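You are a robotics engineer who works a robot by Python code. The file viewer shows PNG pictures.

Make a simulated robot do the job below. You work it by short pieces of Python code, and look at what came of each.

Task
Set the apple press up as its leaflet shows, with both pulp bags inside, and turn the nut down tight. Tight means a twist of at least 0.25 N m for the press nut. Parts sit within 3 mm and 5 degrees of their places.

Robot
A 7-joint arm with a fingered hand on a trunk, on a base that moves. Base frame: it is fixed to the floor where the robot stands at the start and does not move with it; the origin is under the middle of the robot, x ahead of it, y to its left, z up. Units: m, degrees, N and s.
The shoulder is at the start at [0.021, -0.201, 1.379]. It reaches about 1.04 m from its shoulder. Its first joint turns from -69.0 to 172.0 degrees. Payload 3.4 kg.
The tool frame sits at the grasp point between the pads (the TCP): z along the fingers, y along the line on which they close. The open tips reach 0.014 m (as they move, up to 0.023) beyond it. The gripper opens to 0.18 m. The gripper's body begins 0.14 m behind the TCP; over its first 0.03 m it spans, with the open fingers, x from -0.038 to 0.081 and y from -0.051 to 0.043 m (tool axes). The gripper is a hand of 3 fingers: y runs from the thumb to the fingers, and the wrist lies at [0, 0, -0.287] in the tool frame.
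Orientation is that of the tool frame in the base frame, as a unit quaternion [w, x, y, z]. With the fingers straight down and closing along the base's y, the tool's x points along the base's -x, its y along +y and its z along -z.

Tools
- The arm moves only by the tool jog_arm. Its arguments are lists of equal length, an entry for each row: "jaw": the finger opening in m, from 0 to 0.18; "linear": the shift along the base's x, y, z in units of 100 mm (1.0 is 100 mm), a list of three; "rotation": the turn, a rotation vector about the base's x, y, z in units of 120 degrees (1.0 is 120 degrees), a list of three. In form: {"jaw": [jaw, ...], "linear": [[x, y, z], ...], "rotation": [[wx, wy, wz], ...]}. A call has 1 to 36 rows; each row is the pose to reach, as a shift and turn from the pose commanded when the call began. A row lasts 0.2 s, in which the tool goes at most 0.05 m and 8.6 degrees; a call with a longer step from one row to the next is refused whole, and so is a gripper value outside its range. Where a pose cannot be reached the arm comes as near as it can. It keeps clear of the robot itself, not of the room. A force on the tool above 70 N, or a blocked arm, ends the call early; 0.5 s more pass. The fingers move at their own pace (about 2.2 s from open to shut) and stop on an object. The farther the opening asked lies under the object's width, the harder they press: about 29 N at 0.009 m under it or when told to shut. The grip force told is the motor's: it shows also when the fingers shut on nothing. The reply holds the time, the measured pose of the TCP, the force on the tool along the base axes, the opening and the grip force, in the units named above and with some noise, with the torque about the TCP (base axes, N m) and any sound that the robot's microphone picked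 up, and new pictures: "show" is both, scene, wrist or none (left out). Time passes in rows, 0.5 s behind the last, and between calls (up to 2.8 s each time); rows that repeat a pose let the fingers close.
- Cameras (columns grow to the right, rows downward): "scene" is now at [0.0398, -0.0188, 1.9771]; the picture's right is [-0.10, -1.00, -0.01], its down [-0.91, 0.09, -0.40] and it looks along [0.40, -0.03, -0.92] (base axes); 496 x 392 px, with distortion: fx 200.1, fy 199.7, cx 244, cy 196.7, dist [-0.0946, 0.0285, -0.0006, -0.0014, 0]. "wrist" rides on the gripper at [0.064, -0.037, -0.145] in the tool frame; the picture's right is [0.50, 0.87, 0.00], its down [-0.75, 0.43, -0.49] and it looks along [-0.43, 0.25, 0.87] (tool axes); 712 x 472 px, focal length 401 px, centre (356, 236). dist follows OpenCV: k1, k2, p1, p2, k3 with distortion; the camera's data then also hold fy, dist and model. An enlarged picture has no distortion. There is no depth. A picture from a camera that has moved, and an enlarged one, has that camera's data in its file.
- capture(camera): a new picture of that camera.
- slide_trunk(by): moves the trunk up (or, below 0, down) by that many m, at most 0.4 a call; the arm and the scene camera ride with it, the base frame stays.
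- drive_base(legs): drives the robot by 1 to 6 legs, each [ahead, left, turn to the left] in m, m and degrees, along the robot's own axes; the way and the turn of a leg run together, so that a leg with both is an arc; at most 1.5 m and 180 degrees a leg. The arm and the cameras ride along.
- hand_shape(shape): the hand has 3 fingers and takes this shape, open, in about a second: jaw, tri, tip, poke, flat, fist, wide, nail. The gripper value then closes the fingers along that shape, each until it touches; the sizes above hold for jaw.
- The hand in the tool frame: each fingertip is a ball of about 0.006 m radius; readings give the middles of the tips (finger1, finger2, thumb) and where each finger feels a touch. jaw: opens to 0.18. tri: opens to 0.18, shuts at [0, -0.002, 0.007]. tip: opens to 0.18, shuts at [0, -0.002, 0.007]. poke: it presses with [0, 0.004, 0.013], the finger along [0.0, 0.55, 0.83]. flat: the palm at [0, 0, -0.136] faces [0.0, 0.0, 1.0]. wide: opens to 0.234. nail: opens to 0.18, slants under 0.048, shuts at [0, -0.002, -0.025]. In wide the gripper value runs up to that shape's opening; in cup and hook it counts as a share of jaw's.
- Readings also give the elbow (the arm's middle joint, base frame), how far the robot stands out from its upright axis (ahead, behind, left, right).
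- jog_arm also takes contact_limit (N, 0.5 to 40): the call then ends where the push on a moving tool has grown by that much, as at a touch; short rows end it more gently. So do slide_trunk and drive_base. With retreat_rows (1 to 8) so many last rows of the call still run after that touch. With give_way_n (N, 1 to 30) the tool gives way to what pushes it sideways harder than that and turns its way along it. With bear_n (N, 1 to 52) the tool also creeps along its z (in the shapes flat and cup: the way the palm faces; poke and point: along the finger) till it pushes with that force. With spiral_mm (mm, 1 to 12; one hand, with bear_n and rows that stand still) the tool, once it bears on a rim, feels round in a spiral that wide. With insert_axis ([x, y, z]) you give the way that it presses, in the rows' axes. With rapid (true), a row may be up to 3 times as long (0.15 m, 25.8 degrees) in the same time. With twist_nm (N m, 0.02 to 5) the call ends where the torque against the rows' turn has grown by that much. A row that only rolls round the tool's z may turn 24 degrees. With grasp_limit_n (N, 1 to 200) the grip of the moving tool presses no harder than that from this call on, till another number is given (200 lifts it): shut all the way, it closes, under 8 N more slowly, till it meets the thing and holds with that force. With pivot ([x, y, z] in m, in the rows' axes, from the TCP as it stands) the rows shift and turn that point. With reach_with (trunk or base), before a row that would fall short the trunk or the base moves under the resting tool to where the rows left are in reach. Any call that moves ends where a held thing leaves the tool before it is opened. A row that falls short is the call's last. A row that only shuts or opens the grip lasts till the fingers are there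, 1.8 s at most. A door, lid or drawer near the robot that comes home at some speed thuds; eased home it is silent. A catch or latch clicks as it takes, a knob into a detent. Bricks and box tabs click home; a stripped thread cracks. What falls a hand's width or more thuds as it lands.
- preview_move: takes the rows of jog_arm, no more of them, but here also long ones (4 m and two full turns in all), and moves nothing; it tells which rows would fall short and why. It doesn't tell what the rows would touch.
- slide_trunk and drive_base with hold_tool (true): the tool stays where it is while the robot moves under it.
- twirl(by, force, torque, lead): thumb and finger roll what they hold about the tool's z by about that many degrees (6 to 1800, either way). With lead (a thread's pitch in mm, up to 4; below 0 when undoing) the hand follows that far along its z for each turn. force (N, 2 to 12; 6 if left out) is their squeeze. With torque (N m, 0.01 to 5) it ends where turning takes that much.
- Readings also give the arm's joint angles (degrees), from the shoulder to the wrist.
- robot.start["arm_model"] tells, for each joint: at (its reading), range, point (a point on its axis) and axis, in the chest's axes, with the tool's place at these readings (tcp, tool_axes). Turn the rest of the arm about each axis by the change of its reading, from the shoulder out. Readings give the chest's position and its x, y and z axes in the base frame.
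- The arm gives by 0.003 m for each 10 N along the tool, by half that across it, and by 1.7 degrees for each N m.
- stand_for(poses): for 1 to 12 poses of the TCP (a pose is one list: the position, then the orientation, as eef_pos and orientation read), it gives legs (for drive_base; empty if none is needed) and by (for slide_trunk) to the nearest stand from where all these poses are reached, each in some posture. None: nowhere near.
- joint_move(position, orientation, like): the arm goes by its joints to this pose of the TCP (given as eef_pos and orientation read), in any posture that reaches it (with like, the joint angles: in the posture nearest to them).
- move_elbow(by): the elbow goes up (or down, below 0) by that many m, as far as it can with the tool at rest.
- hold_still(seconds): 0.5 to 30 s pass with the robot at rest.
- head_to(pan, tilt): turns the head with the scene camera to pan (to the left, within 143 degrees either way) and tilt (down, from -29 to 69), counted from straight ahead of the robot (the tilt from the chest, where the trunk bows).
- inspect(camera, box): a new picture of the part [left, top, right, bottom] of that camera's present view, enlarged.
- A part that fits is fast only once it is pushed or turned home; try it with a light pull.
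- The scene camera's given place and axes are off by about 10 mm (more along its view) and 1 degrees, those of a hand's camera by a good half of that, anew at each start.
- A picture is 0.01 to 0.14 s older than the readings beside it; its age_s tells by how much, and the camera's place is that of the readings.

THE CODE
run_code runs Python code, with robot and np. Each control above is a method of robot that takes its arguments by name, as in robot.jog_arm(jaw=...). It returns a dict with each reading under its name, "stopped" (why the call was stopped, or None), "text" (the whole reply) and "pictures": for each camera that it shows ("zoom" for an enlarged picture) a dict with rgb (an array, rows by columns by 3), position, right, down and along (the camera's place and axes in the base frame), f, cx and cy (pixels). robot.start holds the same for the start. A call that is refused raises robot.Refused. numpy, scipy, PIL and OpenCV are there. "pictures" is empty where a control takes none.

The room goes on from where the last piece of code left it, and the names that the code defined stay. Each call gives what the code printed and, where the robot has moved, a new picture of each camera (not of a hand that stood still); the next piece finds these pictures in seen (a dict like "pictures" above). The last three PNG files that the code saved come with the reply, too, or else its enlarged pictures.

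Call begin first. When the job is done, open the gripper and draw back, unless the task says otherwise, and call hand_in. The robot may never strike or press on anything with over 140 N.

Request:
begin()

```text
The code runs in /workdir/runs/start0.
clock: 0.0
eef_pos: [0.4044, -0.4759, 1.2237]
orientation: [-0.001, 0.0, 1.0, 0.0]
contact_force: [-0.8, -0.1, 0.0]
torque: [0.01, -0.02, -0.02]
finger_gap: 0.18
grasp_force: 0.1
shape: jaw
fingertips: [[0.0835, 0.0481, 0.007], [-0.0825, 0.0475, 0.0077], [-0.0002, -0.0961, 0.0068]]
joint angles: [109.9, 84.8, -90.9, 98.2, -85.7, 108.4, 104.0]
elbow: [0.0825, -0.5818, 1.4023]
trunk travel left (down, up): [-0.484, 0.058]
robot x, y, heading: [-0.0001, 0.0005, -0.2]
stands out: [0.496, 0.258, 0.24, 0.652]
chest position: [0.0025, -0.0096, 1.3781]
chest axes: [[1.0, 0.0, -0.0035], [0.0, 1.0, 0.0063], [0.0035, -0.0063, 1.0]]
head pan, tilt: [-5.5, 66.3]
at 0 s; pictures: scene, wrist
```

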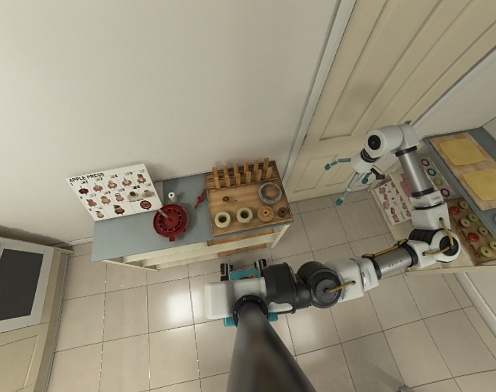

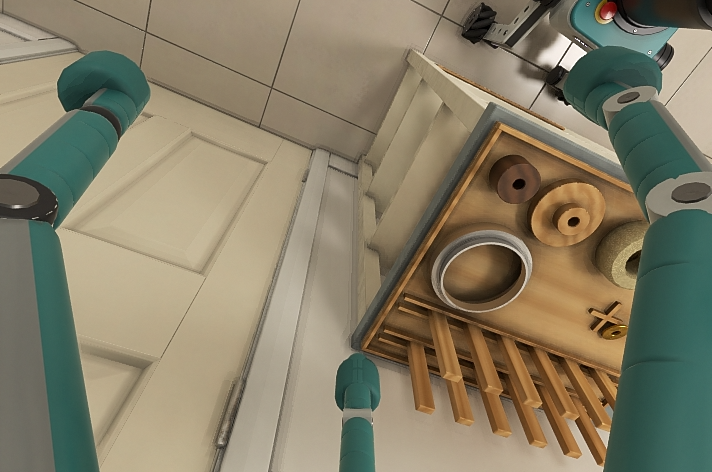

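```python
from PIL import Image
import cv2, json
def save(p,name):
    Image.fromarray(p['rgb']).save(name)
print(robot.start.keys())
print(robot.start['arm_model'])
r=robot.inspect(camera='scene',box=[62,155,168,228]); save(r['pictures']['zoom'],'a.png'); print(r['text']); print({k:v for k,v in r['pictures']['zoom'].items() if k!='rgb'}, r['pictures']['zoom']['rgb'].shape)
r=robot.inspect(camera='scene',box=[140,170,220,245]); save(r['pictures']['zoom'],'b.png')
r=robot.inspect(camera='scene',box=[200,150,300,240]); save(r['pictures']['zoom'],'c.png')
```

```text
dict_keys(['stopped', 'text', 'clock', 'eef_pos', 'orientation', 'contact_force', 'torque', 'finger_gap', 'grasp_force', 'shape', 'fingertips', 'joint angles', 'elbow', 'trunk travel left (down, up)', 'robot x, y, heading', 'stands out', 'chest position', 'chest axes', 'head pan, tilt', 'pictures', 'arm_model'])
{'at': [109.91, 84.78, -90.9, 98.16, -85.75, 108.39, 104.04], 'range': [[-66.0, 170.0], [-23.0, 147.0], [-147.0, 147.0], [2.0, 144.0], [-164.0, 164.0], [-115.0, 115.0], [-172.0, 172.0]], 'point': [[0.0177, -0.1174, 0.0013], [0.0177, -0.1923, 0.0018], [0.0276, -0.3072, 0.0061], [0.0808, -0.5724, 0.0266], [0.1923, -0.5771, 0.0653], [0.3983, -0.4564, 0.1409], [0.3986, -0.4571, 0.0859]], 'axis': [[0.0, -1.0, 0.0063], [0.3421, -0.0059, -0.9397], [0.0855, -0.9956, 0.0374], [-0.3273, 0.0074, 0.9449], [0.9194, 0.2334, 0.3166], [-0.2418, 0.9702, -0.0129], [0.0043, -0.0122, -0.9999]], 'slides': [False, False, False, False, False, False, False], 'tcp': [0.3996, -0.4599, -0.1463], 'tool_axes': [[-1.0, 0.0007, -0.0043], [0.0008, 0.9999, -0.0122], [0.0043, -0.0122, -0.9999]]}
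4.24 times; it has an f, cx and cy of its own
{'position': array([ 0.0398, -0.0188,  1.9771]), 'right': array([-0.0963, -0.9953, -0.0061]), 'down': array([-0.9119,  0.0907, -0.4002]), 'along': array([ 0.3989, -0.033 , -0.9164]), 'f': 848.5, 'cx': 822.0, 'cy': 216.8, 'age_s': 0.029} (388, 496, 3)
at 0 s; pictures: a.png, b.png, c.png
```

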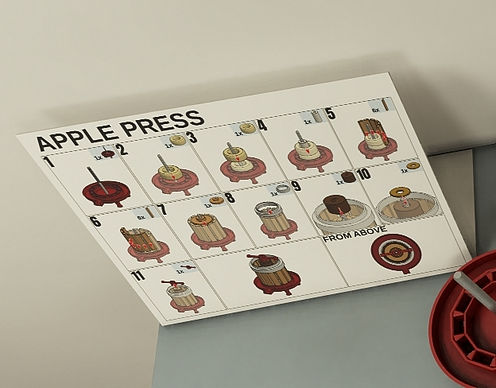

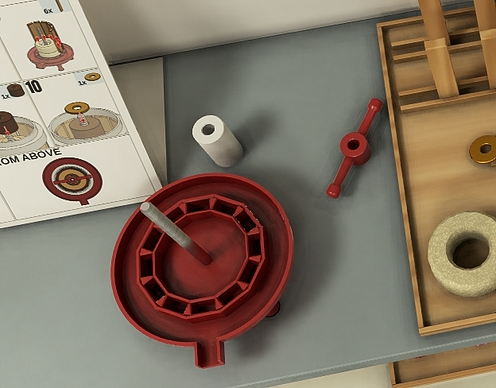

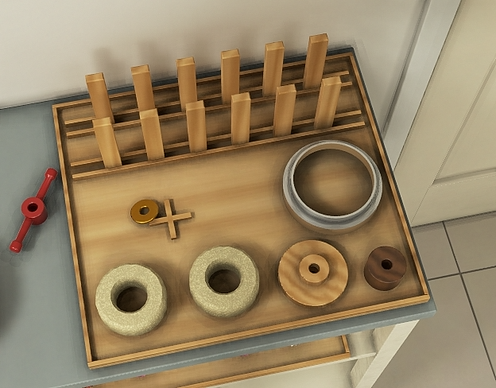

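```python
def zoom(cam,box,name,scale=2):
    r=robot.inspect(camera=cam,box=box); p=r['pictures']['zoom']
    im=Image.fromarray(p['rgb']); im=im.resize((im.width*scale,im.height*scale),Image.LANCZOS); im.save(name)
    return p
p=zoom('scene',[70,165,125,205],'a.png')
print(p['f'])
p=zoom('scene',[105,160,160,200],'b.png')
p=zoom('scene',[85,185,165,225],'c.png')
```

```text
1601.0
at 0 s; pictures: a.png, b.png, c.png
```

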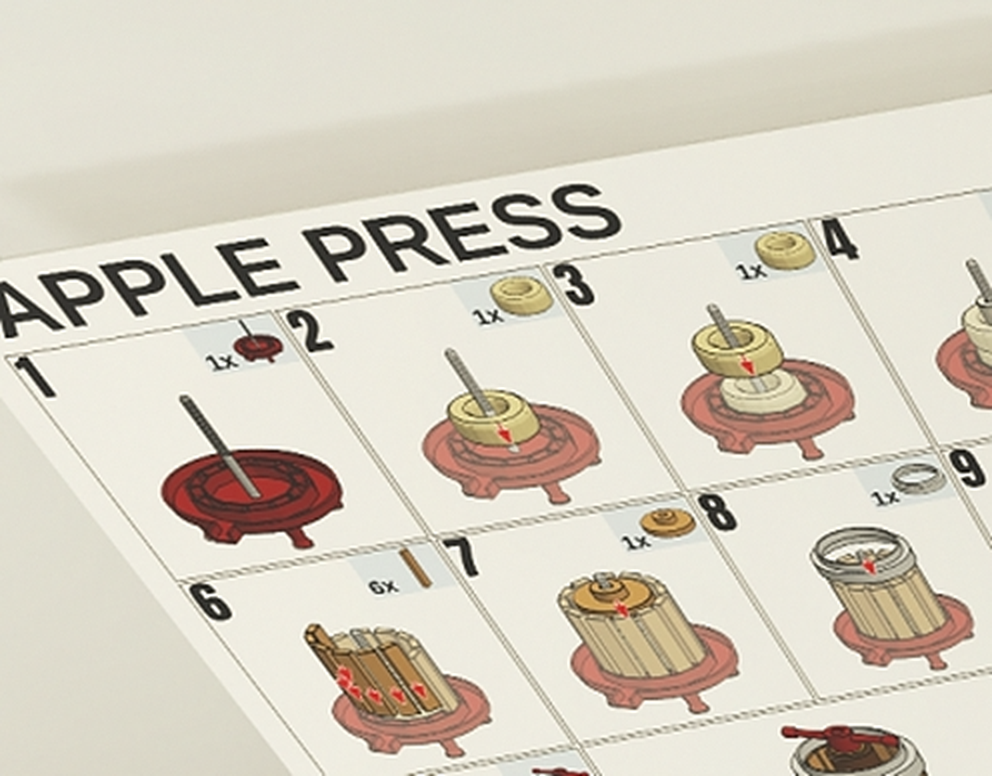

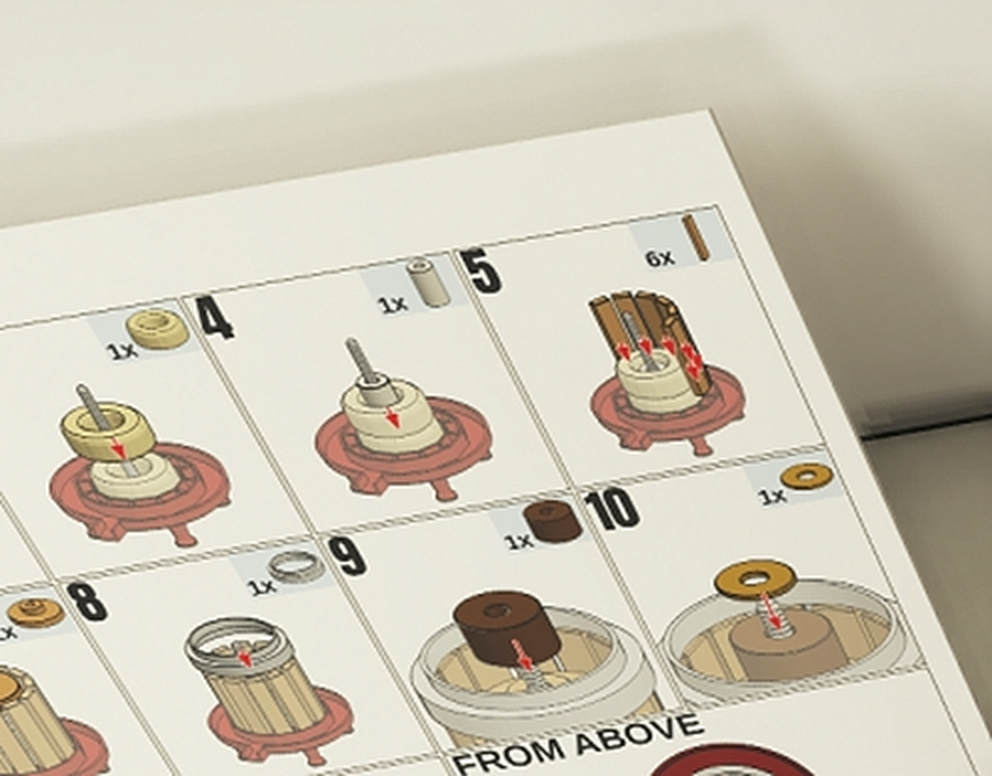

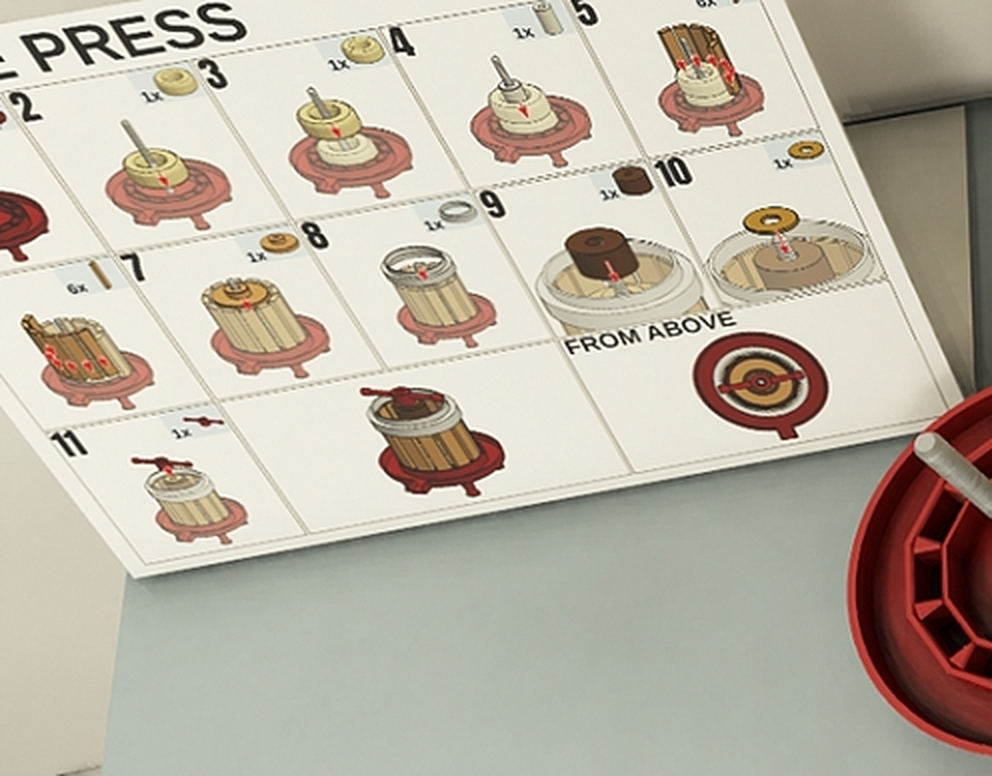

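```python
import time
from scipy.spatial.transform import Rotation as Rot
from scipy.optimize import least_squares
np.set_printoptions(precision=4,suppress=True,linewidth=150)
def q2R(q): return Rot.from_quat([q[1],q[2],q[3],q[0]]).as_matrix()
def R2q(R):
    q=Rot.from_matrix(R).as_quat(); return [float(q[3]),float(q[0]),float(q[1]),float(q[2])]
def ray(p,u,v):
    if 'dist' in p:
        K=np.array([[p['f'],0,p['cx']],[0,p.get('fy',p['f']),p['cy']],[0,0,1]])
        x,y=cv2.undistortPoints(np.array([[[u,v]]],float),K,np.array(p['dist'],float)).ravel()
    else: x,y=(u-p['cx'])/p['f'],(v-p['cy'])/p['f']
    d=np.array(p['along'])+x*np.array(p['right'])+y*np.array(p['down'])
    return np.array(p['position'],float),d/np.linalg.norm(d)
def onz(p,u,v,z):
    o,d=ray(p,u,v); return o+d*(z-o[2])/d[2]
def tri(rays):
    A=np.zeros((3,3));b=np.zeros(3)
    for o,d in rays:
        M=np.eye(3)-np.outer(d,d);A+=M;b+=M@o
    X=np.linalg.solve(A,b)
    return X,[float(np.linalg.norm(np.cross(X-o,d))) for o,d in rays]
S=robot.start['pictures']
for k in S: print(k,{a:b for a,b in S[k].items() if a!='rgb'})
print(tri([ray(S['scene'],283,212),ray(S['wrist'],518,183)]))
print(tri([ray(S['scene'],265.5,213),ray(S['wrist'],573,221)]))
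print(tri([ray(S['scene'],292,220),ray(S['wrist'],497,122)]))
print(tri([ray(S['scene'],225.5,199),ray(S['wrist'],615,333)]))
```

```text
scene {'position': array([ 0.0398, -0.0188,  1.9771]), 'right': array([-0.0963, -0.9953, -0.0061]), 'down': array([-0.9119,  0.0907, -0.4002]), 'along': array([ 0.3989, -0.033 , -0.9164]), 'f': 200.1, 'cx': 244.0, 'cy': 196.7, 'fy': 199.7, 'dist': array([-0.0946,  0.0285, -0.0006, -0.0014,  0.    ]), 'model': 'radial', 'age_s': 0.029}
wrist {'position': array([ 0.3397, -0.5115,  1.3675]), 'right': array([-0.4995,  0.8664,  0.0006]), 'down': array([0.7546, 0.4346, 0.4916]), 'along': array([ 0.4256,  0.246 , -0.8708]), 'f': 401.2, 'cx': 356.0, 'cy': 236.0, 'age_s': 0.048}
(array([ 0.3903, -0.2618,  0.9286]), [0.007847233322625562, 0.007847233322625463])
(array([ 0.396 , -0.1651,  0.9227]), [0.0074733990250937885, 0.007473399025093896])
(array([ 0.3494, -0.3129,  0.8904]), [0.007573298818638128, 0.00757329881863816])
(array([0.5112, 0.0519, 0.8998]), [0.005857359614920232, 0.005857359614920288])
at 0 s; pictures: none, as the robot has not moved
```

```python
sc=S['scene']
for n,(u,v,z) in dict(base=(171,220,0.92),rodtop=(163,210,1.07),sleeve=(172,196,0.94),nut=(199,199,0.89),bag1=(223,219,0.91),bag2=(245,214,0.91),plate=(265,213,0.9),block=(283,212,.92),hoop=(270,193,.9),st1=(213,165,1.0),st6=(267,158,1.0),st7=(215,175,1.0),st12=(269,166,1.0),tFL=(92,261,.87),tFR=(294,222,.87),tBR=(276,159,.87),tBL=(95,195,.87),leafTR=(144,163,1.05)).items():
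    print(n,onz(sc,u,v,z))
def Rdown(yaw):
    # yaw=0: tool y along +y, x along -x
    return Rot.from_euler('z',yaw,degrees=True).as_matrix()@np.array([[-1,0,0],[0,1,0],[0,0,-1.]])
poses=[[0.4,0.36,1.15]+R2q(Rdown(0)),[0.4,0.36,0.95]+R2q(Rdown(0)),[0.4,-0.26,0.92]+R2q(Rdown(0)),[0.62,-0.2,1.0]+R2q(Rdown(0)),[0.62,0.1,1.15]+R2q(Rdown(0)),[0.4,0.36,1.25]+R2q(Rdown(0))]
print(robot.stand_for(poses=poses))
```

```text
base [0.3989 0.3608 0.92  ]
rodtop [0.4029 0.3492 1.07  ]
sleeve [0.5364 0.3546 0.94  ]
nut [0.5245 0.209  0.89  ]
bag1 [0.3808 0.0721 0.91  ]
bag2 [ 0.3981 -0.0526  0.91  ]
plate [ 0.3961 -0.1665  0.9   ]
block [ 0.3851 -0.2651  0.92  ]
hoop [ 0.5173 -0.2133  0.9   ]
st1 [0.6813 0.1043 1.    ]
st6 [ 0.698  -0.2117  1.    ]
st7 [0.6138 0.0952 1.    ]
st12 [ 0.6424 -0.2151  1.    ]
tFL [0.2146 0.8218 0.87  ]
tFR [ 0.3347 -0.3299  0.87  ]
tBR [ 0.7721 -0.2957  0.87  ]
tBL [0.6269 0.8846 0.87  ]
leafTR [0.7048 0.4867 1.05  ]
{'stopped': None, 'text': 'legs: [[0.0, 0.075, 0.0], [0.0, 0.0, 15.0]]\nby: 0.0', 'legs': [[0.0, 0.075, 0.0], [0.0, 0.0, 15.0]], 'by': 0.0, 'pictures': {}}
at 0 s; pictures: scene, wrist
```

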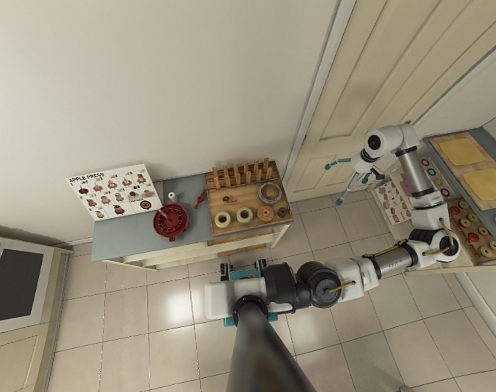

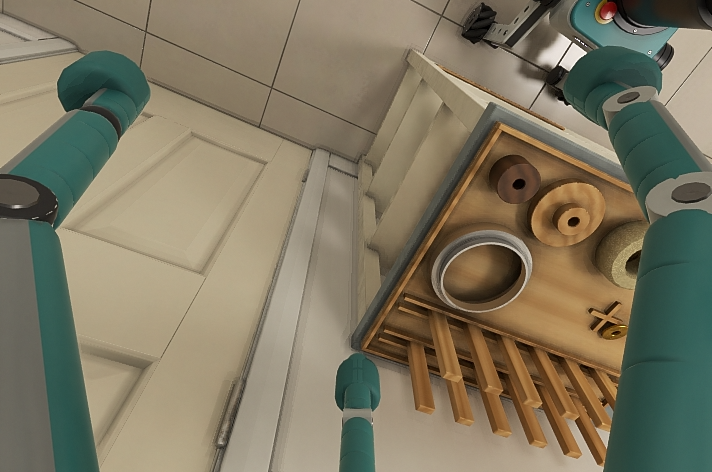

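```python
AM=robot.start['arm_model']
A_at=np.array(AM['at']);A_pt=np.array(AM['point']);A_ax=np.array(AM['axis']);A_ax/=np.linalg.norm(A_ax,axis=1)[:,None];A_rng=np.array(AM['range'])
def fk(q,chest=None):
    R=np.eye(3);t=np.zeros(3);pts=[]
    for i in range(7):
        pts.append(R@A_pt[i]+t)
        Ri=Rot.from_rotvec(A_ax[i]*np.radians(q[i]-A_at[i])).as_matrix()
        t=t+R@(A_pt[i]-Ri@A_pt[i]);R=R@Ri
    p=R@np.array(AM['tcp'])+t; Rt=R@np.array(AM['tool_axes']).T
    pts=np.array(pts)
    if chest is not None:
        cp,cR=chest
        p=cR@p+cp;Rt=cR@Rt;pts=pts@cR.T+cp
    return p,Rt,pts
ch=(np.array(robot.start['chest position']),np.array(robot.start['chest axes']).T)
print(fk(robot.start['joint angles'],ch))
def ik(p,R,chest,q0,w=0.0005):
    def f(q):
        a,b,_=fk(q,chest)
        return np.r_[(a-p)*100,Rot.from_matrix(b@R.T).as_rotvec()*20,w*(q-q0)]
    s=least_squares(f,np.clip(q0,A_rng[:,0]+.1,A_rng[:,1]-.1),bounds=(A_rng[:,0],A_rng[:,1]))
    return s.x,np.linalg.norm(s.fun[:6])
for left in (0.1,0.2,0.3):
    Rz=Rot.from_euler('z',6,degrees=True).as_matrix()
    c=(Rz@(ch[0]+np.array([0,left,0])),Rz@ch[1])
    print('left',left)
    for P in ([0.4,0.36,1.15],[0.4,0.36,0.95],[0.4,0.36,1.25],[0.54,0.355,0.93],[0.385,-0.265,0.9],[0.7,-0.21,0.99],[0.7,-0.21,1.1],[0.68,0.1,1.0]):
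        q,e=ik(np.array(P),Rdown(0),c,A_at); print(P,q.round(0),round(e,3))
```

```text
(array([ 0.4013, -0.4683,  1.2274]), array([[-1.    , -0.0005,  0.0003],
       [-0.0006,  1.    , -0.0052],
       [-0.0002, -0.0053, -1.    ]]), array([[ 0.0202, -0.127 ,  1.3786],
       [ 0.0202, -0.2019,  1.3786],
       [ 0.0301, -0.3168,  1.3822],
       [ 0.0833, -0.5822,  1.4008],
       [ 0.1949, -0.5871,  1.439 ],
       [ 0.4011, -0.4668,  1.5147],
       [ 0.4012, -0.4671,  1.4597]]))
left 0.1
[0.4, 0.36, 1.15] [ 107.   -5. -104.   74.  -69.   81.  172.] 0.0
[0.4, 0.36, 0.95] [  73.   -5.  -89.   71. -107.   86.  172.] 0.0
[0.4, 0.36, 1.25] [108.  -5. -89.  69. -73.  95. 172.] 0.0
[0.54, 0.355, 0.93] [ 77. -12. -95.  38. -96.  78. 147.] 0.0
[0.385, -0.265, 0.9] [  82.   83. -111.  108. -101.   63.  124.] 0.0
[0.7, -0.21, 0.99] [ 83.  42. -94.  45. -88.  80.  99.] 0.0
[0.7, -0.21, 1.1] [ 92.  43. -93.  47. -88.  90. 100.] 0.0
[0.68, 0.1, 1.0] [ 84.  16. -93.  45. -91.  82. 125.] 0.0
left 0.2
[0.4, 0.36, 1.15] [ 110.    9. -106.   90.  -70.   78.  172.] 0.0
[0.4, 0.36, 0.95] [  71.   10.  -87.   86. -109.   89.  172.] 0.0
[0.4, 0.36, 1.25] [109.  10. -91.  85. -72.  94. 172.] 0.0
[0.54, 0.355, 0.93] [ 77.   5. -94.  57. -98.  79. 150.] 0.0
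[0.385, -0.265, 0.9] [  85.   89. -114.   97.  -94.   61.  105.] 0.0
[0.7, -0.21, 0.99] [ 82.  42. -93.  29. -86.  81.  83.] 0.0
[0.7, -0.21, 1.1] [ 92.  44. -93.  33. -88.  90.  85.] 0.0
[0.68, 0.1, 1.0] [ 84.  26. -93.  49. -90.  82. 119.] 0.0
left 0.3
[0.4, 0.36, 1.15] [ 98.  25. -91. 100. -82.  91. 171.] 0.0
[0.4, 0.36, 0.95] [  76.   24.  -93.   97. -104.   83.  170.] 0.0
[0.4, 0.36, 1.25] [109.  24. -91.  96. -72.  95. 169.] 0.0
[0.54, 0.355, 0.93] [ 78.  19. -94.  69. -98.  78. 147.] 0.0
[0.385, -0.265, 0.9] [  86.   90. -116.   82.  -85.   60.   87.] 0.0
[0.7, -0.21, 0.99] [  83.   36. -147.    5.  -29.   77.   62.] 1.129
[0.7, -0.21, 1.1] [  93.   36. -147.    4.  -34.   87.   62.] 0.749
[0.68, 0.1, 1.0] [ 84.  34. -93.  48. -89.  81. 110.] 0.0
at 0 s; pictures: none, as the robot has not moved
```

```python
p=zoom('scene',[170,215,300,320],'a.png')
```

```text
at 0 s; pictures: a.png
```

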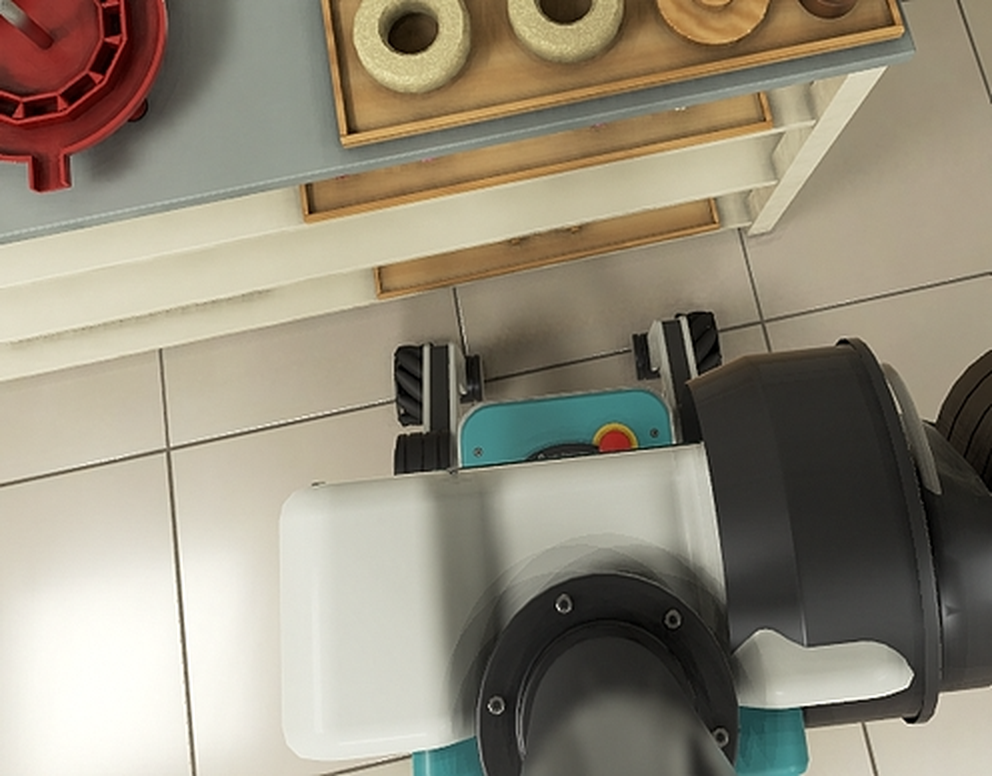

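```python
r=robot.drive_base(legs=[[0,0,6],[0.02,0.2,0]]); print(r['text'])
r=robot.hand_shape(shape='tip'); print(r['text'])
```

```text
clock: 3.1
eef_pos: [0.4511, -0.2483, 1.2194]
orientation: [-0.002, -0.048, 0.999, 0.005]
contact_force: [-0.7, -0.1, -0.4]
torque: [0.06, -0.04, 0.03]
finger_gap: 0.18
grasp_force: 0.2
shape: jaw
fingertips: [[0.0835, 0.0481, 0.007], [-0.0825, 0.0475, 0.0077], [-0.0002, -0.0961, 0.0068]]
joint angles: [109.8, 84.9, -90.9, 98.0, -85.7, 108.4, 103.9]
elbow: [0.1414, -0.3758, 1.4021]
trunk travel left (down, up): [-0.484, 0.058]
robot x, y, heading: [-0.0017, 0.195, 5.8]
stands out: [0.496, 0.279, 0.27, 0.662]
chest position: [0.0051, 0.1766, 1.378]
chest axes: [[0.9951, 0.0989, -0.0036], [-0.0989, 0.995, 0.0137], [0.0049, -0.0133, 0.9999]]
head pan, tilt: [-5.5, 66.3]
clock: 4.0
eef_pos: [0.4508, -0.2478, 1.2199]
orientation: [-0.001, -0.049, 0.999, 0.003]
contact_force: [-0.3, 0.4, -0.4]
torque: [0.04, -0.02, 0.01]
finger_gap: 0.18
grasp_force: 0.0
shape: tip
fingertips: [[0.0835, 0.0481, 0.007], [-0.0825, 0.0475, 0.0077], [-0.0002, -0.0961, 0.0068]]
joint angles: [109.8, 84.9, -90.9, 98.1, -85.8, 108.4, 103.9]
elbow: [0.1393, -0.3748, 1.4014]
trunk travel left (down, up): [-0.484, 0.058]
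robot x, y, heading: [0.0005, 0.1951, 5.6]
stands out: [0.496, 0.279, 0.271, 0.66]
chest position: [0.0055, 0.178, 1.3781]
chest axes: [[0.9951, 0.0989, -0.0036], [-0.0988, 0.995, 0.0121], [0.0048, -0.0117, 0.9999]]
head pan, tilt: [-5.5, 66.3]
at 4 s; pictures: scene, wrist
```

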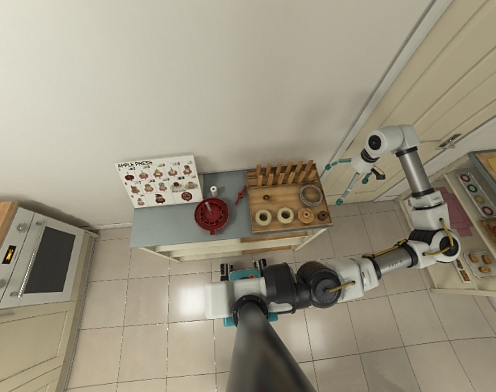

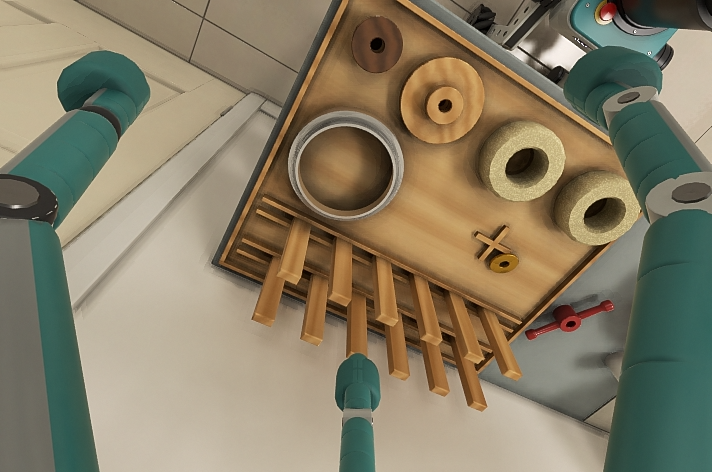

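```python
for i in range(4):
    r=robot.capture(camera='wrist'); p=r['pictures']['wrist']; print(r.keys() if i==0 else '', p['position'],p['along'],p['right'])
for i in range(4):
    r=robot.hold_still(seconds=0.5); print(r['eef_pos'],r['orientation'],r['contact_force'],r['torque'])
print(type(r['orientation']), r.keys())
```

```text
dict_keys(['stopped', 'text', 'taken', 'pictures']) [ 0.3906 -0.2913  1.3653] [ 0.3982  0.2915 -0.8697] [-0.5811  0.8138  0.0066]
 [ 0.3906 -0.2913  1.3653] [ 0.3982  0.2915 -0.8697] [-0.5811  0.8138  0.0066]
 [ 0.3906 -0.2913  1.3653] [ 0.3982  0.2915 -0.8697] [-0.5811  0.8138  0.0066]
 [ 0.3906 -0.2913  1.3653] [ 0.3982  0.2915 -0.8697] [-0.5811  0.8138  0.0066]
[0.4489, -0.2339, 1.2247] [-0.001, -0.049, 0.999, 0.0] [0.2, -0.3, 0.6] [-0.01, 0.0, 0.0]
[0.4491, -0.2408, 1.222] [0.0, -0.05, 0.999, 0.001] [-0.1, -0.2, -1.1] [-0.05, -0.03, 0.02]
[0.4486, -0.2403, 1.2215] [0.0, -0.05, 0.999, 0.001] [-0.3, 0.4, -0.3] [-0.01, -0.01, -0.02]
[0.4479, -0.238, 1.2233] [-0.001, -0.049, 0.999, 0.0] [-0.3, -0.3, 0.2] [0.01, 0.03, 0.02]
<class 'list'> dict_keys(['stopped', 'text', 'clock', 'eef_pos', 'orientation', 'contact_force', 'mean force', 'torque', 'finger_gap', 'grasp_force', 'shape', 'fingertips', 'joint angles', 'elbow', 'trunk travel left (down, up)', 'robot x, y, heading', 'stands out', 'chest position', 'chest axes', 'head pan, tilt', 'pictures'])
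at 6 s; pictures: scene, wrist
```

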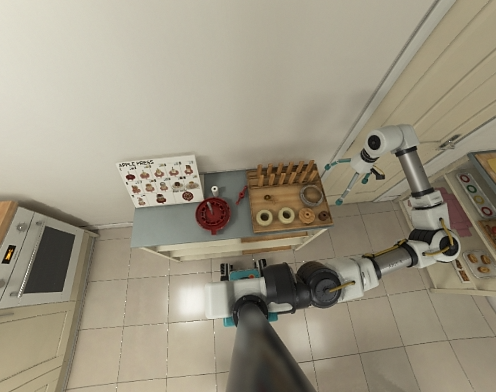

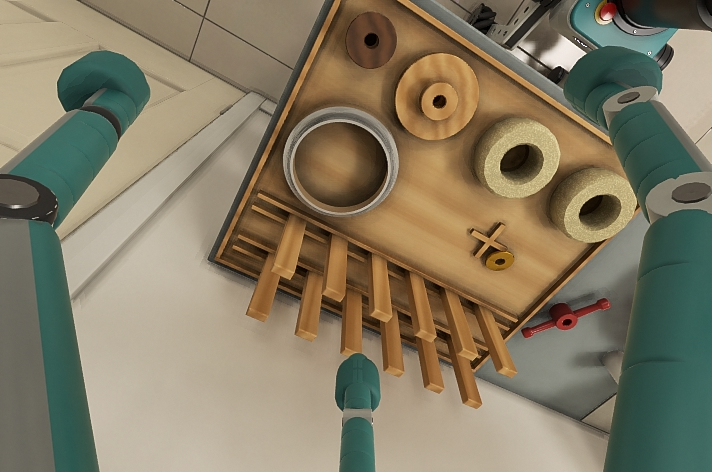

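```python
for i in range(12):
    r=robot.hold_still(seconds=0.5 if i<6 else 2); print(r['clock'],r['eef_pos'],r['orientation'],r['chest position'],r['robot x, y, heading'])
```

```text
6.5 [0.4492, -0.2395, 1.2225] [-0.001, -0.049, 0.999, 0.001] [0.004, 0.1872, 1.3784] [-0.0003, 0.1957, 5.7]
7.0 [0.4484, -0.2387, 1.2224] [-0.001, -0.049, 0.999, 0.001] [0.004, 0.187, 1.3784] [-0.0003, 0.1958, 5.7]
7.5 [0.4484, -0.2385, 1.2225] [-0.001, -0.049, 0.999, 0.001] [0.004, 0.1871, 1.3784] [-0.0003, 0.1959, 5.7]
8.1 [0.4485, -0.2385, 1.2225] [-0.001, -0.049, 0.999, 0.001] [0.004, 0.1872, 1.3784] [-0.0003, 0.1959, 5.7]
8.6 [0.4485, -0.2385, 1.2225] [-0.001, -0.049, 0.999, 0.001] [0.004, 0.1873, 1.3784] [-0.0003, 0.1959, 5.7]
9.1 [0.4485, -0.2386, 1.2225] [-0.001, -0.049, 0.999, 0.001] [0.004, 0.1873, 1.3784] [-0.0003, 0.1958, 5.7]
11.1 [0.4485, -0.2386, 1.2225] [-0.001, -0.049, 0.999, 0.001] [0.004, 0.1873, 1.3784] [-0.0003, 0.1958, 5.7]
13.1 [0.4484, -0.2386, 1.2225] [-0.001, -0.049, 0.999, 0.001] [0.004, 0.1873, 1.3784] [-0.0003, 0.1958, 5.7]
15.1 [0.4485, -0.2386, 1.2225] [-0.001, -0.049, 0.999, 0.001] [0.004, 0.1873, 1.3784] [-0.0003, 0.1958, 5.7]
17.1 [0.4485, -0.2386, 1.2225] [-0.001, -0.049, 0.999, 0.001] [0.004, 0.1873, 1.3784] [-0.0003, 0.1958, 5.7]
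19.1 [0.4484, -0.2386, 1.2225] [-0.001, -0.049, 0.999, 0.001] [0.004, 0.1873, 1.3784] [-0.0003, 0.1958, 5.7]
21.1 [0.4484, -0.2386, 1.2225] [-0.001, -0.049, 0.999, 0.001] [0.004, 0.1873, 1.3784] [-0.0003, 0.1958, 5.7]
at 21 s; pictures: scene, wrist
```

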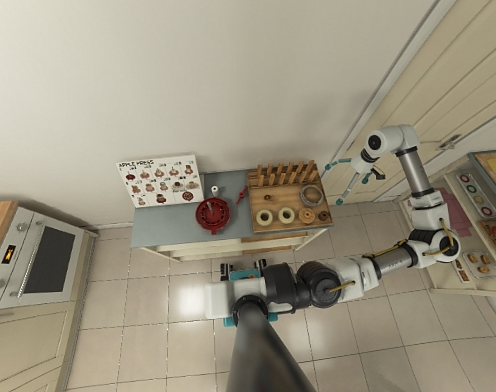

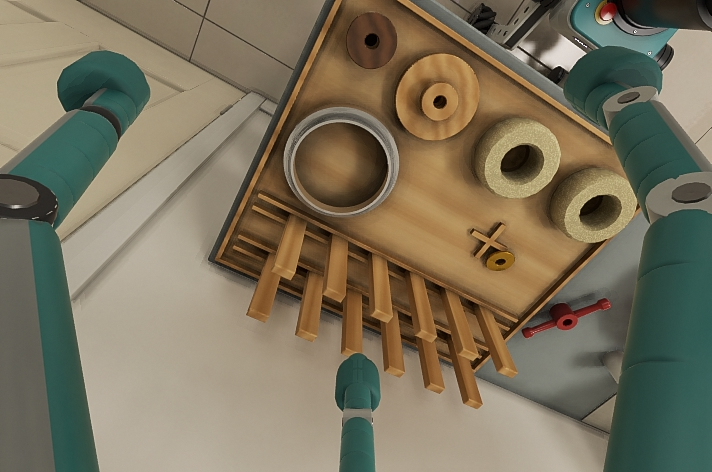

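```python
import pickle,os
class St: pass
G=St(); G.r=r; G.jaw=0.18; G.yaw=5.7
def upd(r):
    if 'eef_pos' in r:
        G.r=r; R=q2R(r['orientation']); y=np.degrees(np.arctan2(-R[0,1],R[1,1]))
        G.yaw=G.yaw+((y-G.yaw+180)%360-180)
    return r
def P(): return np.array(G.r['eef_pos'])
def RR(): return q2R(G.r['orientation'])
def tilt(R=None):
    R=RR() if R is None else R
    return np.degrees(R[:2,2])
def st(tag=''):
    r=G.r
    ex={k:r[k] for k in r if k not in ('stopped','text','clock','eef_pos','orientation','contact_force','mean force','torque','finger_gap','grasp_force','shape','fingertips','joint angles','elbow','trunk travel left (down, up)','robot x, y, heading','stands out','chest position','chest axes','head pan, tilt','pictures')}
    print(tag,'p',P(),'yaw %.1f'%G.yaw,'tilt',tilt().round(2),'F',r.get('mean force',r['contact_force']),'T',r['torque'],'gap',r['finger_gap'],'gf',r['grasp_force'],'q',np.round(r['joint angles']).astype(int).tolist(),'STOP:'+str(r['stopped']) if r['stopped'] else '',ex if ex else '')
def still(s=1.0): return upd(robot.hold_still(seconds=s))
def jog(lin,rot=None,jaw=None,**kw):
    lin=np.array(lin,float).reshape(-1,3); n=len(lin)
    rot=np.zeros((n,3)) if rot is None else np.array(rot,float).reshape(-1,3)
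    if jaw is None: jaw=G.jaw
    jw=[float(jaw)]*n if np.isscalar(jaw) else [float(j) for j in jaw]
    r=robot.jog_arm(jaw=jw,linear=(lin*10).tolist(),rotation=(rot/120).tolist(),**kw)
    G.jaw=jw[-1]
    return upd(r)
def move(dp,drot=(0,0,0),jaw=None,v=0.03,w=6.0,**kw):
    dp=np.array(dp,float);drot=np.array(drot,float)
    n=int(np.ceil(max(np.linalg.norm(dp)/v,np.linalg.norm(drot)/w,0.5)*1.58))
    if np.linalg.norm(dp)>0.004: n=max(n,3)
    if np.linalg.norm(dp)>0.02: n=max(n,6)
    if n>36:
        k=int(np.ceil(n/36))
        for i in range(k):
            r=move(dp/k,drot/k,jaw,v,w,**kw)
            if r['stopped']: break
        return r
    s=(1-np.cos(np.pi*np.arange(1,n+1)/n))/2
    y0=G.yaw; G.yaw=y0+drot[2]*0.5
    r=jog(s[:,None]*dp,s[:,None]*drot,jaw,**kw)
    return r
def goto(p,yaw=None,R=None,jaw=None,v=0.03,w=5.3,fine=0,tol=0.0003,**kw):
    p=np.array(p,float)
    if yaw is None: yaw=G.yaw
    Rt=Rdown(yaw) if R is None else R
    dy=yaw-G.yaw
    if abs(dy)>120:
        k=int(np.ceil(abs(dy)/120)); p0=P(); y0=G.yaw
        for i in range(1,k):
            r=goto(p0+(p-p0)*i/k,y0+dy*i/k,jaw=jaw,v=v,w=w,**kw)
            if r['stopped']: return r
    dr=np.degrees(Rot.from_matrix(Rt@RR().T).as_rotvec())
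    r=move(p-P(),dr,jaw,v,w,**kw)
    for i in range(fine):
        if r['stopped']: break
        still(1.0 if i==0 else 0.6)
        dr=np.degrees(Rot.from_matrix(Rt@RR().T).as_rotvec()); dp=p-P()
        if np.linalg.norm(dp)<tol and np.linalg.norm(dr)<0.25: break
        r=move(dp,dr,jaw,v,w)
    return G.r
def setjaw(j,**kw):
    return jog([[0,0,0]],None,j,**kw)
PICS={}
def snap(name,wait=1.0,cam='wrist'):
    if wait: still(wait)
    p=robot.capture(camera=cam)['pictures'][cam]; p['tcp']=P(); p['R']=RR(); PICS[name]=p
    return p
def zsnap(name,box,cam='wrist'):
    p=robot.inspect(camera=cam,box=[int(round(b)) for b in box])['pictures']['zoom']; p['tcp']=P(); p['R']=RR(); p['cam']=cam; PICS[name]=p
    return p
goto([0.45,-0.1,1.22],45); st()
still(1); st()
goto([0.45,-0.1,1.22],45,fine=3); st()
```

```text
p [ 0.4502 -0.1004  1.2218] yaw 44.8 tilt [-0.06 -0.15] F [0.4, 0.3, -0.4] T [0.0, 0.02, -0.01] gap 0.18 gf 0.1 q [108, 73, -90, 108, -80, 104, 87]  {"joints allow a turn about the tool's z of": [80.0, -250.0]}
 p [ 0.4502 -0.1004  1.2218] yaw 44.8 tilt [-0.06 -0.15] F [0.02, -0.09, 0.1] T [-0.04, 0.01, -0.03] gap 0.18 gf 0.2 q [108, 73, -90, 108, -80, 104, 87]  
 p [ 0.4513 -0.0999  1.2194] yaw 44.8 tilt [0.21 0.09] F [-0.2, 0.0, -0.2] T [0.01, 0.02, -0.01] gap 0.18 gf 0.1 q [107, 73, -90, 108, -81, 104, 86]  {"joints allow a turn about the tool's z of": [80.0, -250.0]}
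at 30 s; pictures: scene, wrist
```

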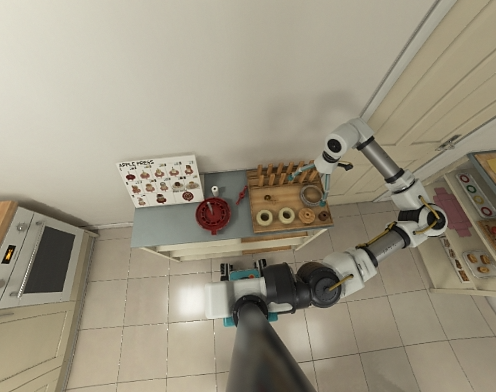

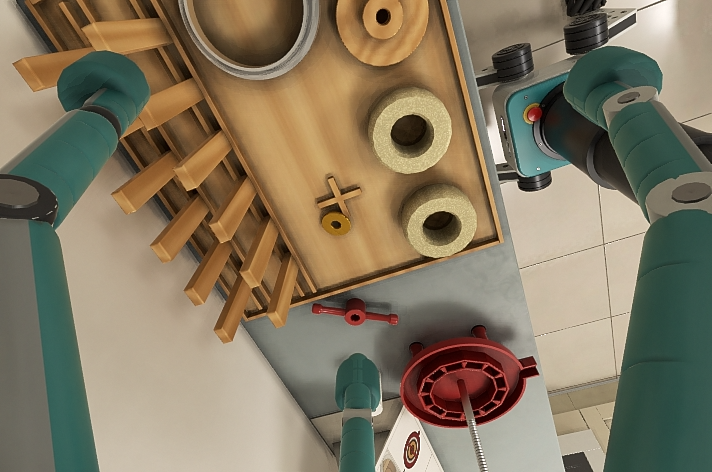

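```python
def st(tag=''):
    r=G.r
    ex={k:r[k] for k in r if not k.startswith('joints allow') and k not in ('stopped','text','clock','eef_pos','orientation','contact_force','mean force','torque','finger_gap','grasp_force','shape','fingertips','joint angles','elbow','trunk travel left (down, up)','robot x, y, heading','stands out','chest position','chest axes','head pan, tilt','pictures')}
    print(tag,'p',P(),'yaw %.1f'%G.yaw,'tilt',tilt().round(2),'F',r.get('mean force',r['contact_force']),'T',r['torque'],'gap',r['finger_gap'],'gf',r['grasp_force'],'q',np.round(r['joint angles']).astype(int).tolist(),'STOP:'+str(r['stopped']) if r['stopped'] else '',ex if ex else '')
still(1); p0=P()
for d in ([0,0,0],[0,0,0],[.001,0,0],[.001,0,0],[.001,0,0],[-.001,0,0],[-.001,0,0],[-.001,0,0],[0,.001,0],[0,.001,0],[0,.001,0],[0,-.001,0],[0,-.001,0],[0,-.001,0],[0,0,.001],[0,0,.001],[0,0,-.001],[0,0,-.001],[0,0,-.001],[0,0,-.001]):
    a=P(); jog([d]); b=P(); still(0.6); print(np.array(d)*1000,((b-a)*1000).round(1),((P()-a)*1000).round(1),((P()-p0)*1000).round(1),tilt().round(2),G.r['joint angles'],G.r['chest position'])
```

```text
[0 0 0] [-0.1  0.   0. ] [-0.1  0.   0. ] [-0.1  0.   0. ] [0.21 0.09] [107.3, 73.3, -90.5, 107.9, -80.6, 103.6, 86.5] [0.0035, 0.1888, 1.3784]
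[0 0 0] [0. 0. 0.] [0. 0. 0.] [-0.1  0.   0. ] [0.21 0.09] [107.3, 73.3, -90.5, 107.9, -80.6, 103.6, 86.5] [0.0035, 0.1888, 1.3784]
[1. 0. 0.] [ 1.1 -0.2  2.1] [ 1.2 -0.3  2. ] [ 1.1 -0.3  2. ] [0.21 0.09] [107.3, 73.0, -90.4, 107.6, -80.6, 103.6, 86.5] [0.0036, 0.1888, 1.3784]
[1. 0. 0.] [0. 0. 0.] [ 0.4 -0.3 -0.4] [ 1.5 -0.6  1.6] [0.21 0.09] [107.3, 73.0, -90.4, 107.5, -80.7, 103.6, 86.5] [0.0036, 0.1888, 1.3784]
[1. 0. 0.] [-0.1  0.6 -1.1] [-0.1  0.5 -1.2] [ 1.4 -0.1  0.4] [0.21 0.09] [107.3, 72.8, -90.4, 107.3, -80.6, 103.6, 86.4] [0.0036, 0.1888, 1.3784]
[-1.  0.  0.] [ 0.6  0.  -0.4] [ 0.7  0.1 -0.5] [ 2.1  0.  -0.1] [0.21 0.09] [107.2, 73.1, -90.3, 107.5, -80.7, 103.6, 86.4] [0.0035, 0.1888, 1.3784]
[-1.  0.  0.] [-3.7 -0.8  0.7] [-3.8 -0.6  0.6] [-1.7 -0.6  0.5] [0.21 0.09] [107.2, 73.1, -90.3, 107.7, -80.6, 103.6, 86.5] [0.0035, 0.1888, 1.3784]
[-1.  0.  0.] [1.6 0.4 0.8] [1.5 0.4 0.7] [-0.2 -0.2  1.2] [0.21 0.09] [107.2, 73.2, -90.3, 108.0, -80.6, 103.6, 86.8] [0.0035, 0.1888, 1.3784]
[0. 1. 0.] [ 0.5  2.2 -0.3] [-1.4  2.  -0.8] [-1.6  1.8  0.4] [0.21 0.09] [107.2, 73.1, -90.3, 108.1, -80.5, 103.6, 87.0] [0.0036, 0.1888, 1.3784]
[0. 1. 0.] [-0.1  0.  -0.1] [0.3 0.9 0.5] [-1.3  2.7  0.9] [0.21 0.09] [107.1, 73.0, -90.3, 108.1, -80.5, 103.5, 87.1] [0.0035, 0.1888, 1.3784]
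[0. 1. 0.] [-0.3 -0.5 -0.1] [-0.4 -0.3  0.1] [-1.7  2.4  1. ] [0.21 0.09] [107.2, 72.9, -90.2, 108.2, -80.5, 103.6, 87.2] [0.0036, 0.1888, 1.3784]
[ 0. -1.  0.] [ 0.9  0.4 -1.2] [ 0.9  0.3 -1.2] [-0.8  2.7 -0.2] [0.21 0.09] [107.1, 73.0, -90.2, 108.0, -80.5, 103.6, 87.0] [0.0035, 0.1888, 1.3784]
[ 0. -1.  0.] [0. 0. 0.] [0. 0. 0.] [-0.8  2.7 -0.2] [0.21 0.09] [107.1, 73.0, -90.2, 108.0, -80.5, 103.6, 87.0] [0.0035, 0.1888, 1.3784]
[ 0. -1.  0.] [ 0.7 -3.4  0.9] [ 0.5 -3.5  1.2] [-0.3 -0.8  1. ] [0.21 0.09] [107.1, 73.3, -90.1, 108.0, -80.6, 103.7, 86.7] [0.0035, 0.1888, 1.3784]
[0. 0. 1.] [0.1 0.  0. ] [-0.5  0.7  0.5] [-0.8 -0.1  1.5] [0.21 0.09] [107.2, 73.2, -90.1, 107.9, -80.6, 103.8, 86.6] [0.0035, 0.1888, 1.3784]
[0. 0. 1.] [ 0.5  1.  -0.5] [ 0.1 -0.6  1.2] [-0.7 -0.7  2.7] [0.21 0.09] [107.2, 73.1, -90.0, 107.7, -80.5, 103.9, 86.6] [0.0036, 0.1888, 1.3784]
[ 0.  0. -1.] [0. 0. 0.] [ 0.   0.  -0.1] [-0.7 -0.7  2.6] [0.21 0.09] [107.2, 73.1, -90.0, 107.7, -80.5, 103.9, 86.6] [0.0036, 0.1888, 1.3784]
[ 0.  0. -1.] [-1.3  1.6 -2. ] [-0.9  1.2 -2.4] [-1.6  0.5  0.2] [0.21 0.09] [107.1, 73.2, -90.1, 107.8, -80.6, 103.7, 86.6] [0.0036, 0.1888, 1.3784]
[ 0.  0. -1.] [ 2.  -1.1 -1.2] [ 1.9  0.3 -1.2] [ 0.3  0.8 -1. ] [0.21 0.09] [107.0, 73.2, -90.1, 107.9, -80.6, 103.7, 86.7] [0.0036, 0.1888, 1.3784]
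[ 0.  0. -1.] [-0.9 -0.6 -1. ] [-1.  -0.6 -1.2] [-0.7  0.2 -2.2] [0.21 0.09] [106.9, 73.2, -90.1, 107.9, -80.7, 103.5, 86.6] [0.0036, 0.1888, 1.3784]
at 53 s; pictures: scene, wrist
```

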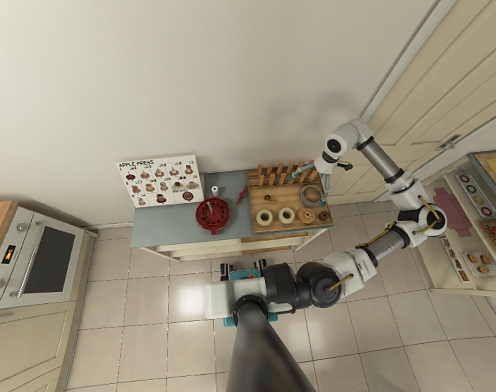

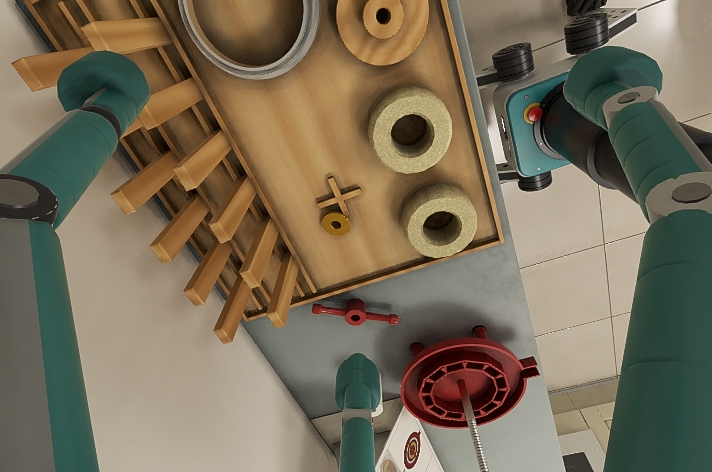

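```python
G.ep=P().copy(); G.eR=RR(); G.vp=1.0**2; G.vr=0.3**2
def kal(dp=np.zeros(3),dr=np.zeros(3),lost=False):
    # filtered pose estimate after a commanded shift
    G.ep=G.ep+dp; G.eR=Rot.from_rotvec(np.radians(dr)).as_matrix()@G.eR
    d=np.linalg.norm(dp)*1000; a=np.linalg.norm(dr)
    G.vp+=(0.004*d)**2+(0.006*a)**2+0.05**2; G.vr+=(0.0007*d)**2+(0.002*a)**2+0.01**2
    ip=(P()-G.ep)*1000; ir=np.degrees(Rot.from_matrix(RR()@G.eR.T).as_rotvec())
    G.inn=(ip,ir)
    if lost or np.linalg.norm(ip)>4: G.vp=100
    if np.linalg.norm(ir)>1.2: G.vr=100
    if lost: G.vr+=0.2**2
    k=G.vp/(G.vp+0.7**2); G.ep=G.ep+k*ip/1000; G.vp*=1-k
    if a>0.3 or d>20 or G.vr>1 or lost:
        k=G.vr/(G.vr+0.2**2); G.eR=Rot.from_rotvec(np.radians(k*ir)).as_matrix()@G.eR; G.vr*=1-k
def jog(lin,rot=None,jaw=None,**kw):
    lin=np.array(lin,float).reshape(-1,3); n=len(lin)
    rot=np.zeros((n,3)) if rot is None else np.array(rot,float).reshape(-1,3)
    if jaw is None: jaw=G.jaw
    jw=[float(jaw)]*n if np.isscalar(jaw) else [float(j) for j in jaw]
    r=robot.jog_arm(jaw=jw,linear=(lin*10).tolist(),rotation=(rot/120).tolist(),**kw)
    G.jaw=jw[-1]; upd(r)
    lost=bool(r['stopped']) or any(k in kw for k in ('bear_n','give_way_n','spiral_mm','pivot'))
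    if lost or np.linalg.norm(lin[-1])>0.0005 or np.linalg.norm(rot[-1])>0.2: kal(lin[-1],rot[-1],lost)
    else:
        G.ep=G.ep+lin[-1]; G.eR=Rot.from_rotvec(np.radians(rot[-1])).as_matrix()@G.eR
    return r
def goto(p,yaw=None,R=None,jaw=None,v=0.03,w=5.3,fine=0,**kw):
    p=np.array(p,float)
    if yaw is None: yaw=G.yaw if R is not None else G.tyaw
    Rt=Rdown(yaw) if R is None else R
    G.tyaw=yaw
    dy=yaw-G.yaw
    if abs(dy)>120:
        k=int(np.ceil(abs(dy)/120)); p0=G.ep.copy(); y0=G.yaw
        for i in range(1,k):
            r=goto(p0+(p-p0)*i/k,y0+dy*i/k,jaw=jaw,v=v,w=w,**kw)
            if r['stopped']: return r
        G.tyaw=yaw
    dr=np.degrees(Rot.from_matrix(Rt@G.eR.T).as_rotvec())
    r=move(p-G.ep,dr,jaw,v,w,**kw)
    for i in range(fine):
        if r['stopped']: break
        dr=np.degrees(Rot.from_matrix(Rt@G.eR.T).as_rotvec()); dp=p-G.ep
        if np.linalg.norm(dp)<0.0003 and np.linalg.norm(dr)<0.15: break
        r=move(dp,dr,jaw,v,w)
    return G.r
G.tyaw=45
def snap(name,wait=1.0,cam='wrist'):
    if wait: still(wait)
    p=robot.capture(camera=cam)['pictures'][cam]; p['tcp']=P(); p['R']=RR(); p['ep']=G.ep.copy(); p['eR']=G.eR.copy(); p['cam']=cam; p['zoom']=False; PICS[name]=p
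    return p
def zsnap(name,box,cam='wrist'):
    p=robot.inspect(camera=cam,box=[int(round(b)) for b in box])['pictures']['zoom']; p['tcp']=P(); p['R']=RR(); p['ep']=G.ep.copy(); p['eR']=G.eR.copy(); p['cam']=cam; p['zoom']=True; PICS[name]=p
    return p
def mosaic(names,fn,cols=2,scale=1):
    ims=[PICS[n]['rgb'] if isinstance(n,str) else n for n in names]
    h=max(i.shape[0] for i in ims);w=max(i.shape[1] for i in ims)
    rows=int(np.ceil(len(ims)/cols)); M=np.zeros((rows*h,cols*w,3),np.uint8)
    for k,i in enumerate(ims): M[k//cols*h:k//cols*h+i.shape[0],k%cols*w:k%cols*w+i.shape[1]]=i
    im=Image.fromarray(M)
    if scale!=1: im=im.resize((int(im.width*scale),int(im.height*scale)),Image.LANCZOS)
    im.save(fn)
for n,(p,y) in dict(s1=([0.42,-0.2,1.2],20),s2=([0.42,-0.02,1.2],20),s3=([0.42,0.15,1.2],45),s4=([0.42,0.22,1.2],70)).items():
    goto(p,y); snap(n); st(n); print(G.inn)
mosaic(['s1','s2','s3','s4'],'a.png')
```

```text
s1 p [ 0.4193 -0.1994  1.199 ] yaw 19.9 tilt [0.11 0.02] F [-0.01, -0.11, 0.02] T [0.0, 0.0, -0.01] gap 0.18 gf 0.1 q [105, 87, -89, 108, -84, 105, 97]  
(array([-0.2, -0.2, -1.1]), array([ 0.0199, -0.1128,  0.1487]))
s2 p [ 0.4211 -0.019   1.2016] yaw 19.9 tilt [0.11 0.02] F [-0.22, -0.18, 0.04] T [0.01, 0.0, -0.05] gap 0.18 gf 0.0 q [105, 66, -91, 116, -79, 99, 126]  
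(array([1.1, 1.1, 1.7]), array([-0.0929, -0.1327, -0.077 ]))
s3 p [0.4211 0.1493 1.199 ] yaw 45.0 tilt [-0.27 -0.24] F [-0.25, -0.07, -0.04] T [-0.01, 0.0, -0.01] gap 0.18 gf 0.2 q [104, 41, -91, 110, -77, 95, 121]  
(array([ 0.9, -0.2, -1.1]), array([-0.1936,  0.1679, -0.0776]))
s4 p [0.4198 0.2195 1.1992] yaw 69.9 tilt [-0.35 -0.1 ] F [0.18, -0.12, 0.34] T [-0.03, -0.01, -0.02] gap 0.18 gf 0.1 q [102, 30, -89, 105, -78, 94, 102]  
(array([-0.2, -0.1, -0.8]), array([-0.1033,  0.3472, -0.1098]))
at 66 s; pictures: scene, wrist, a.png
```

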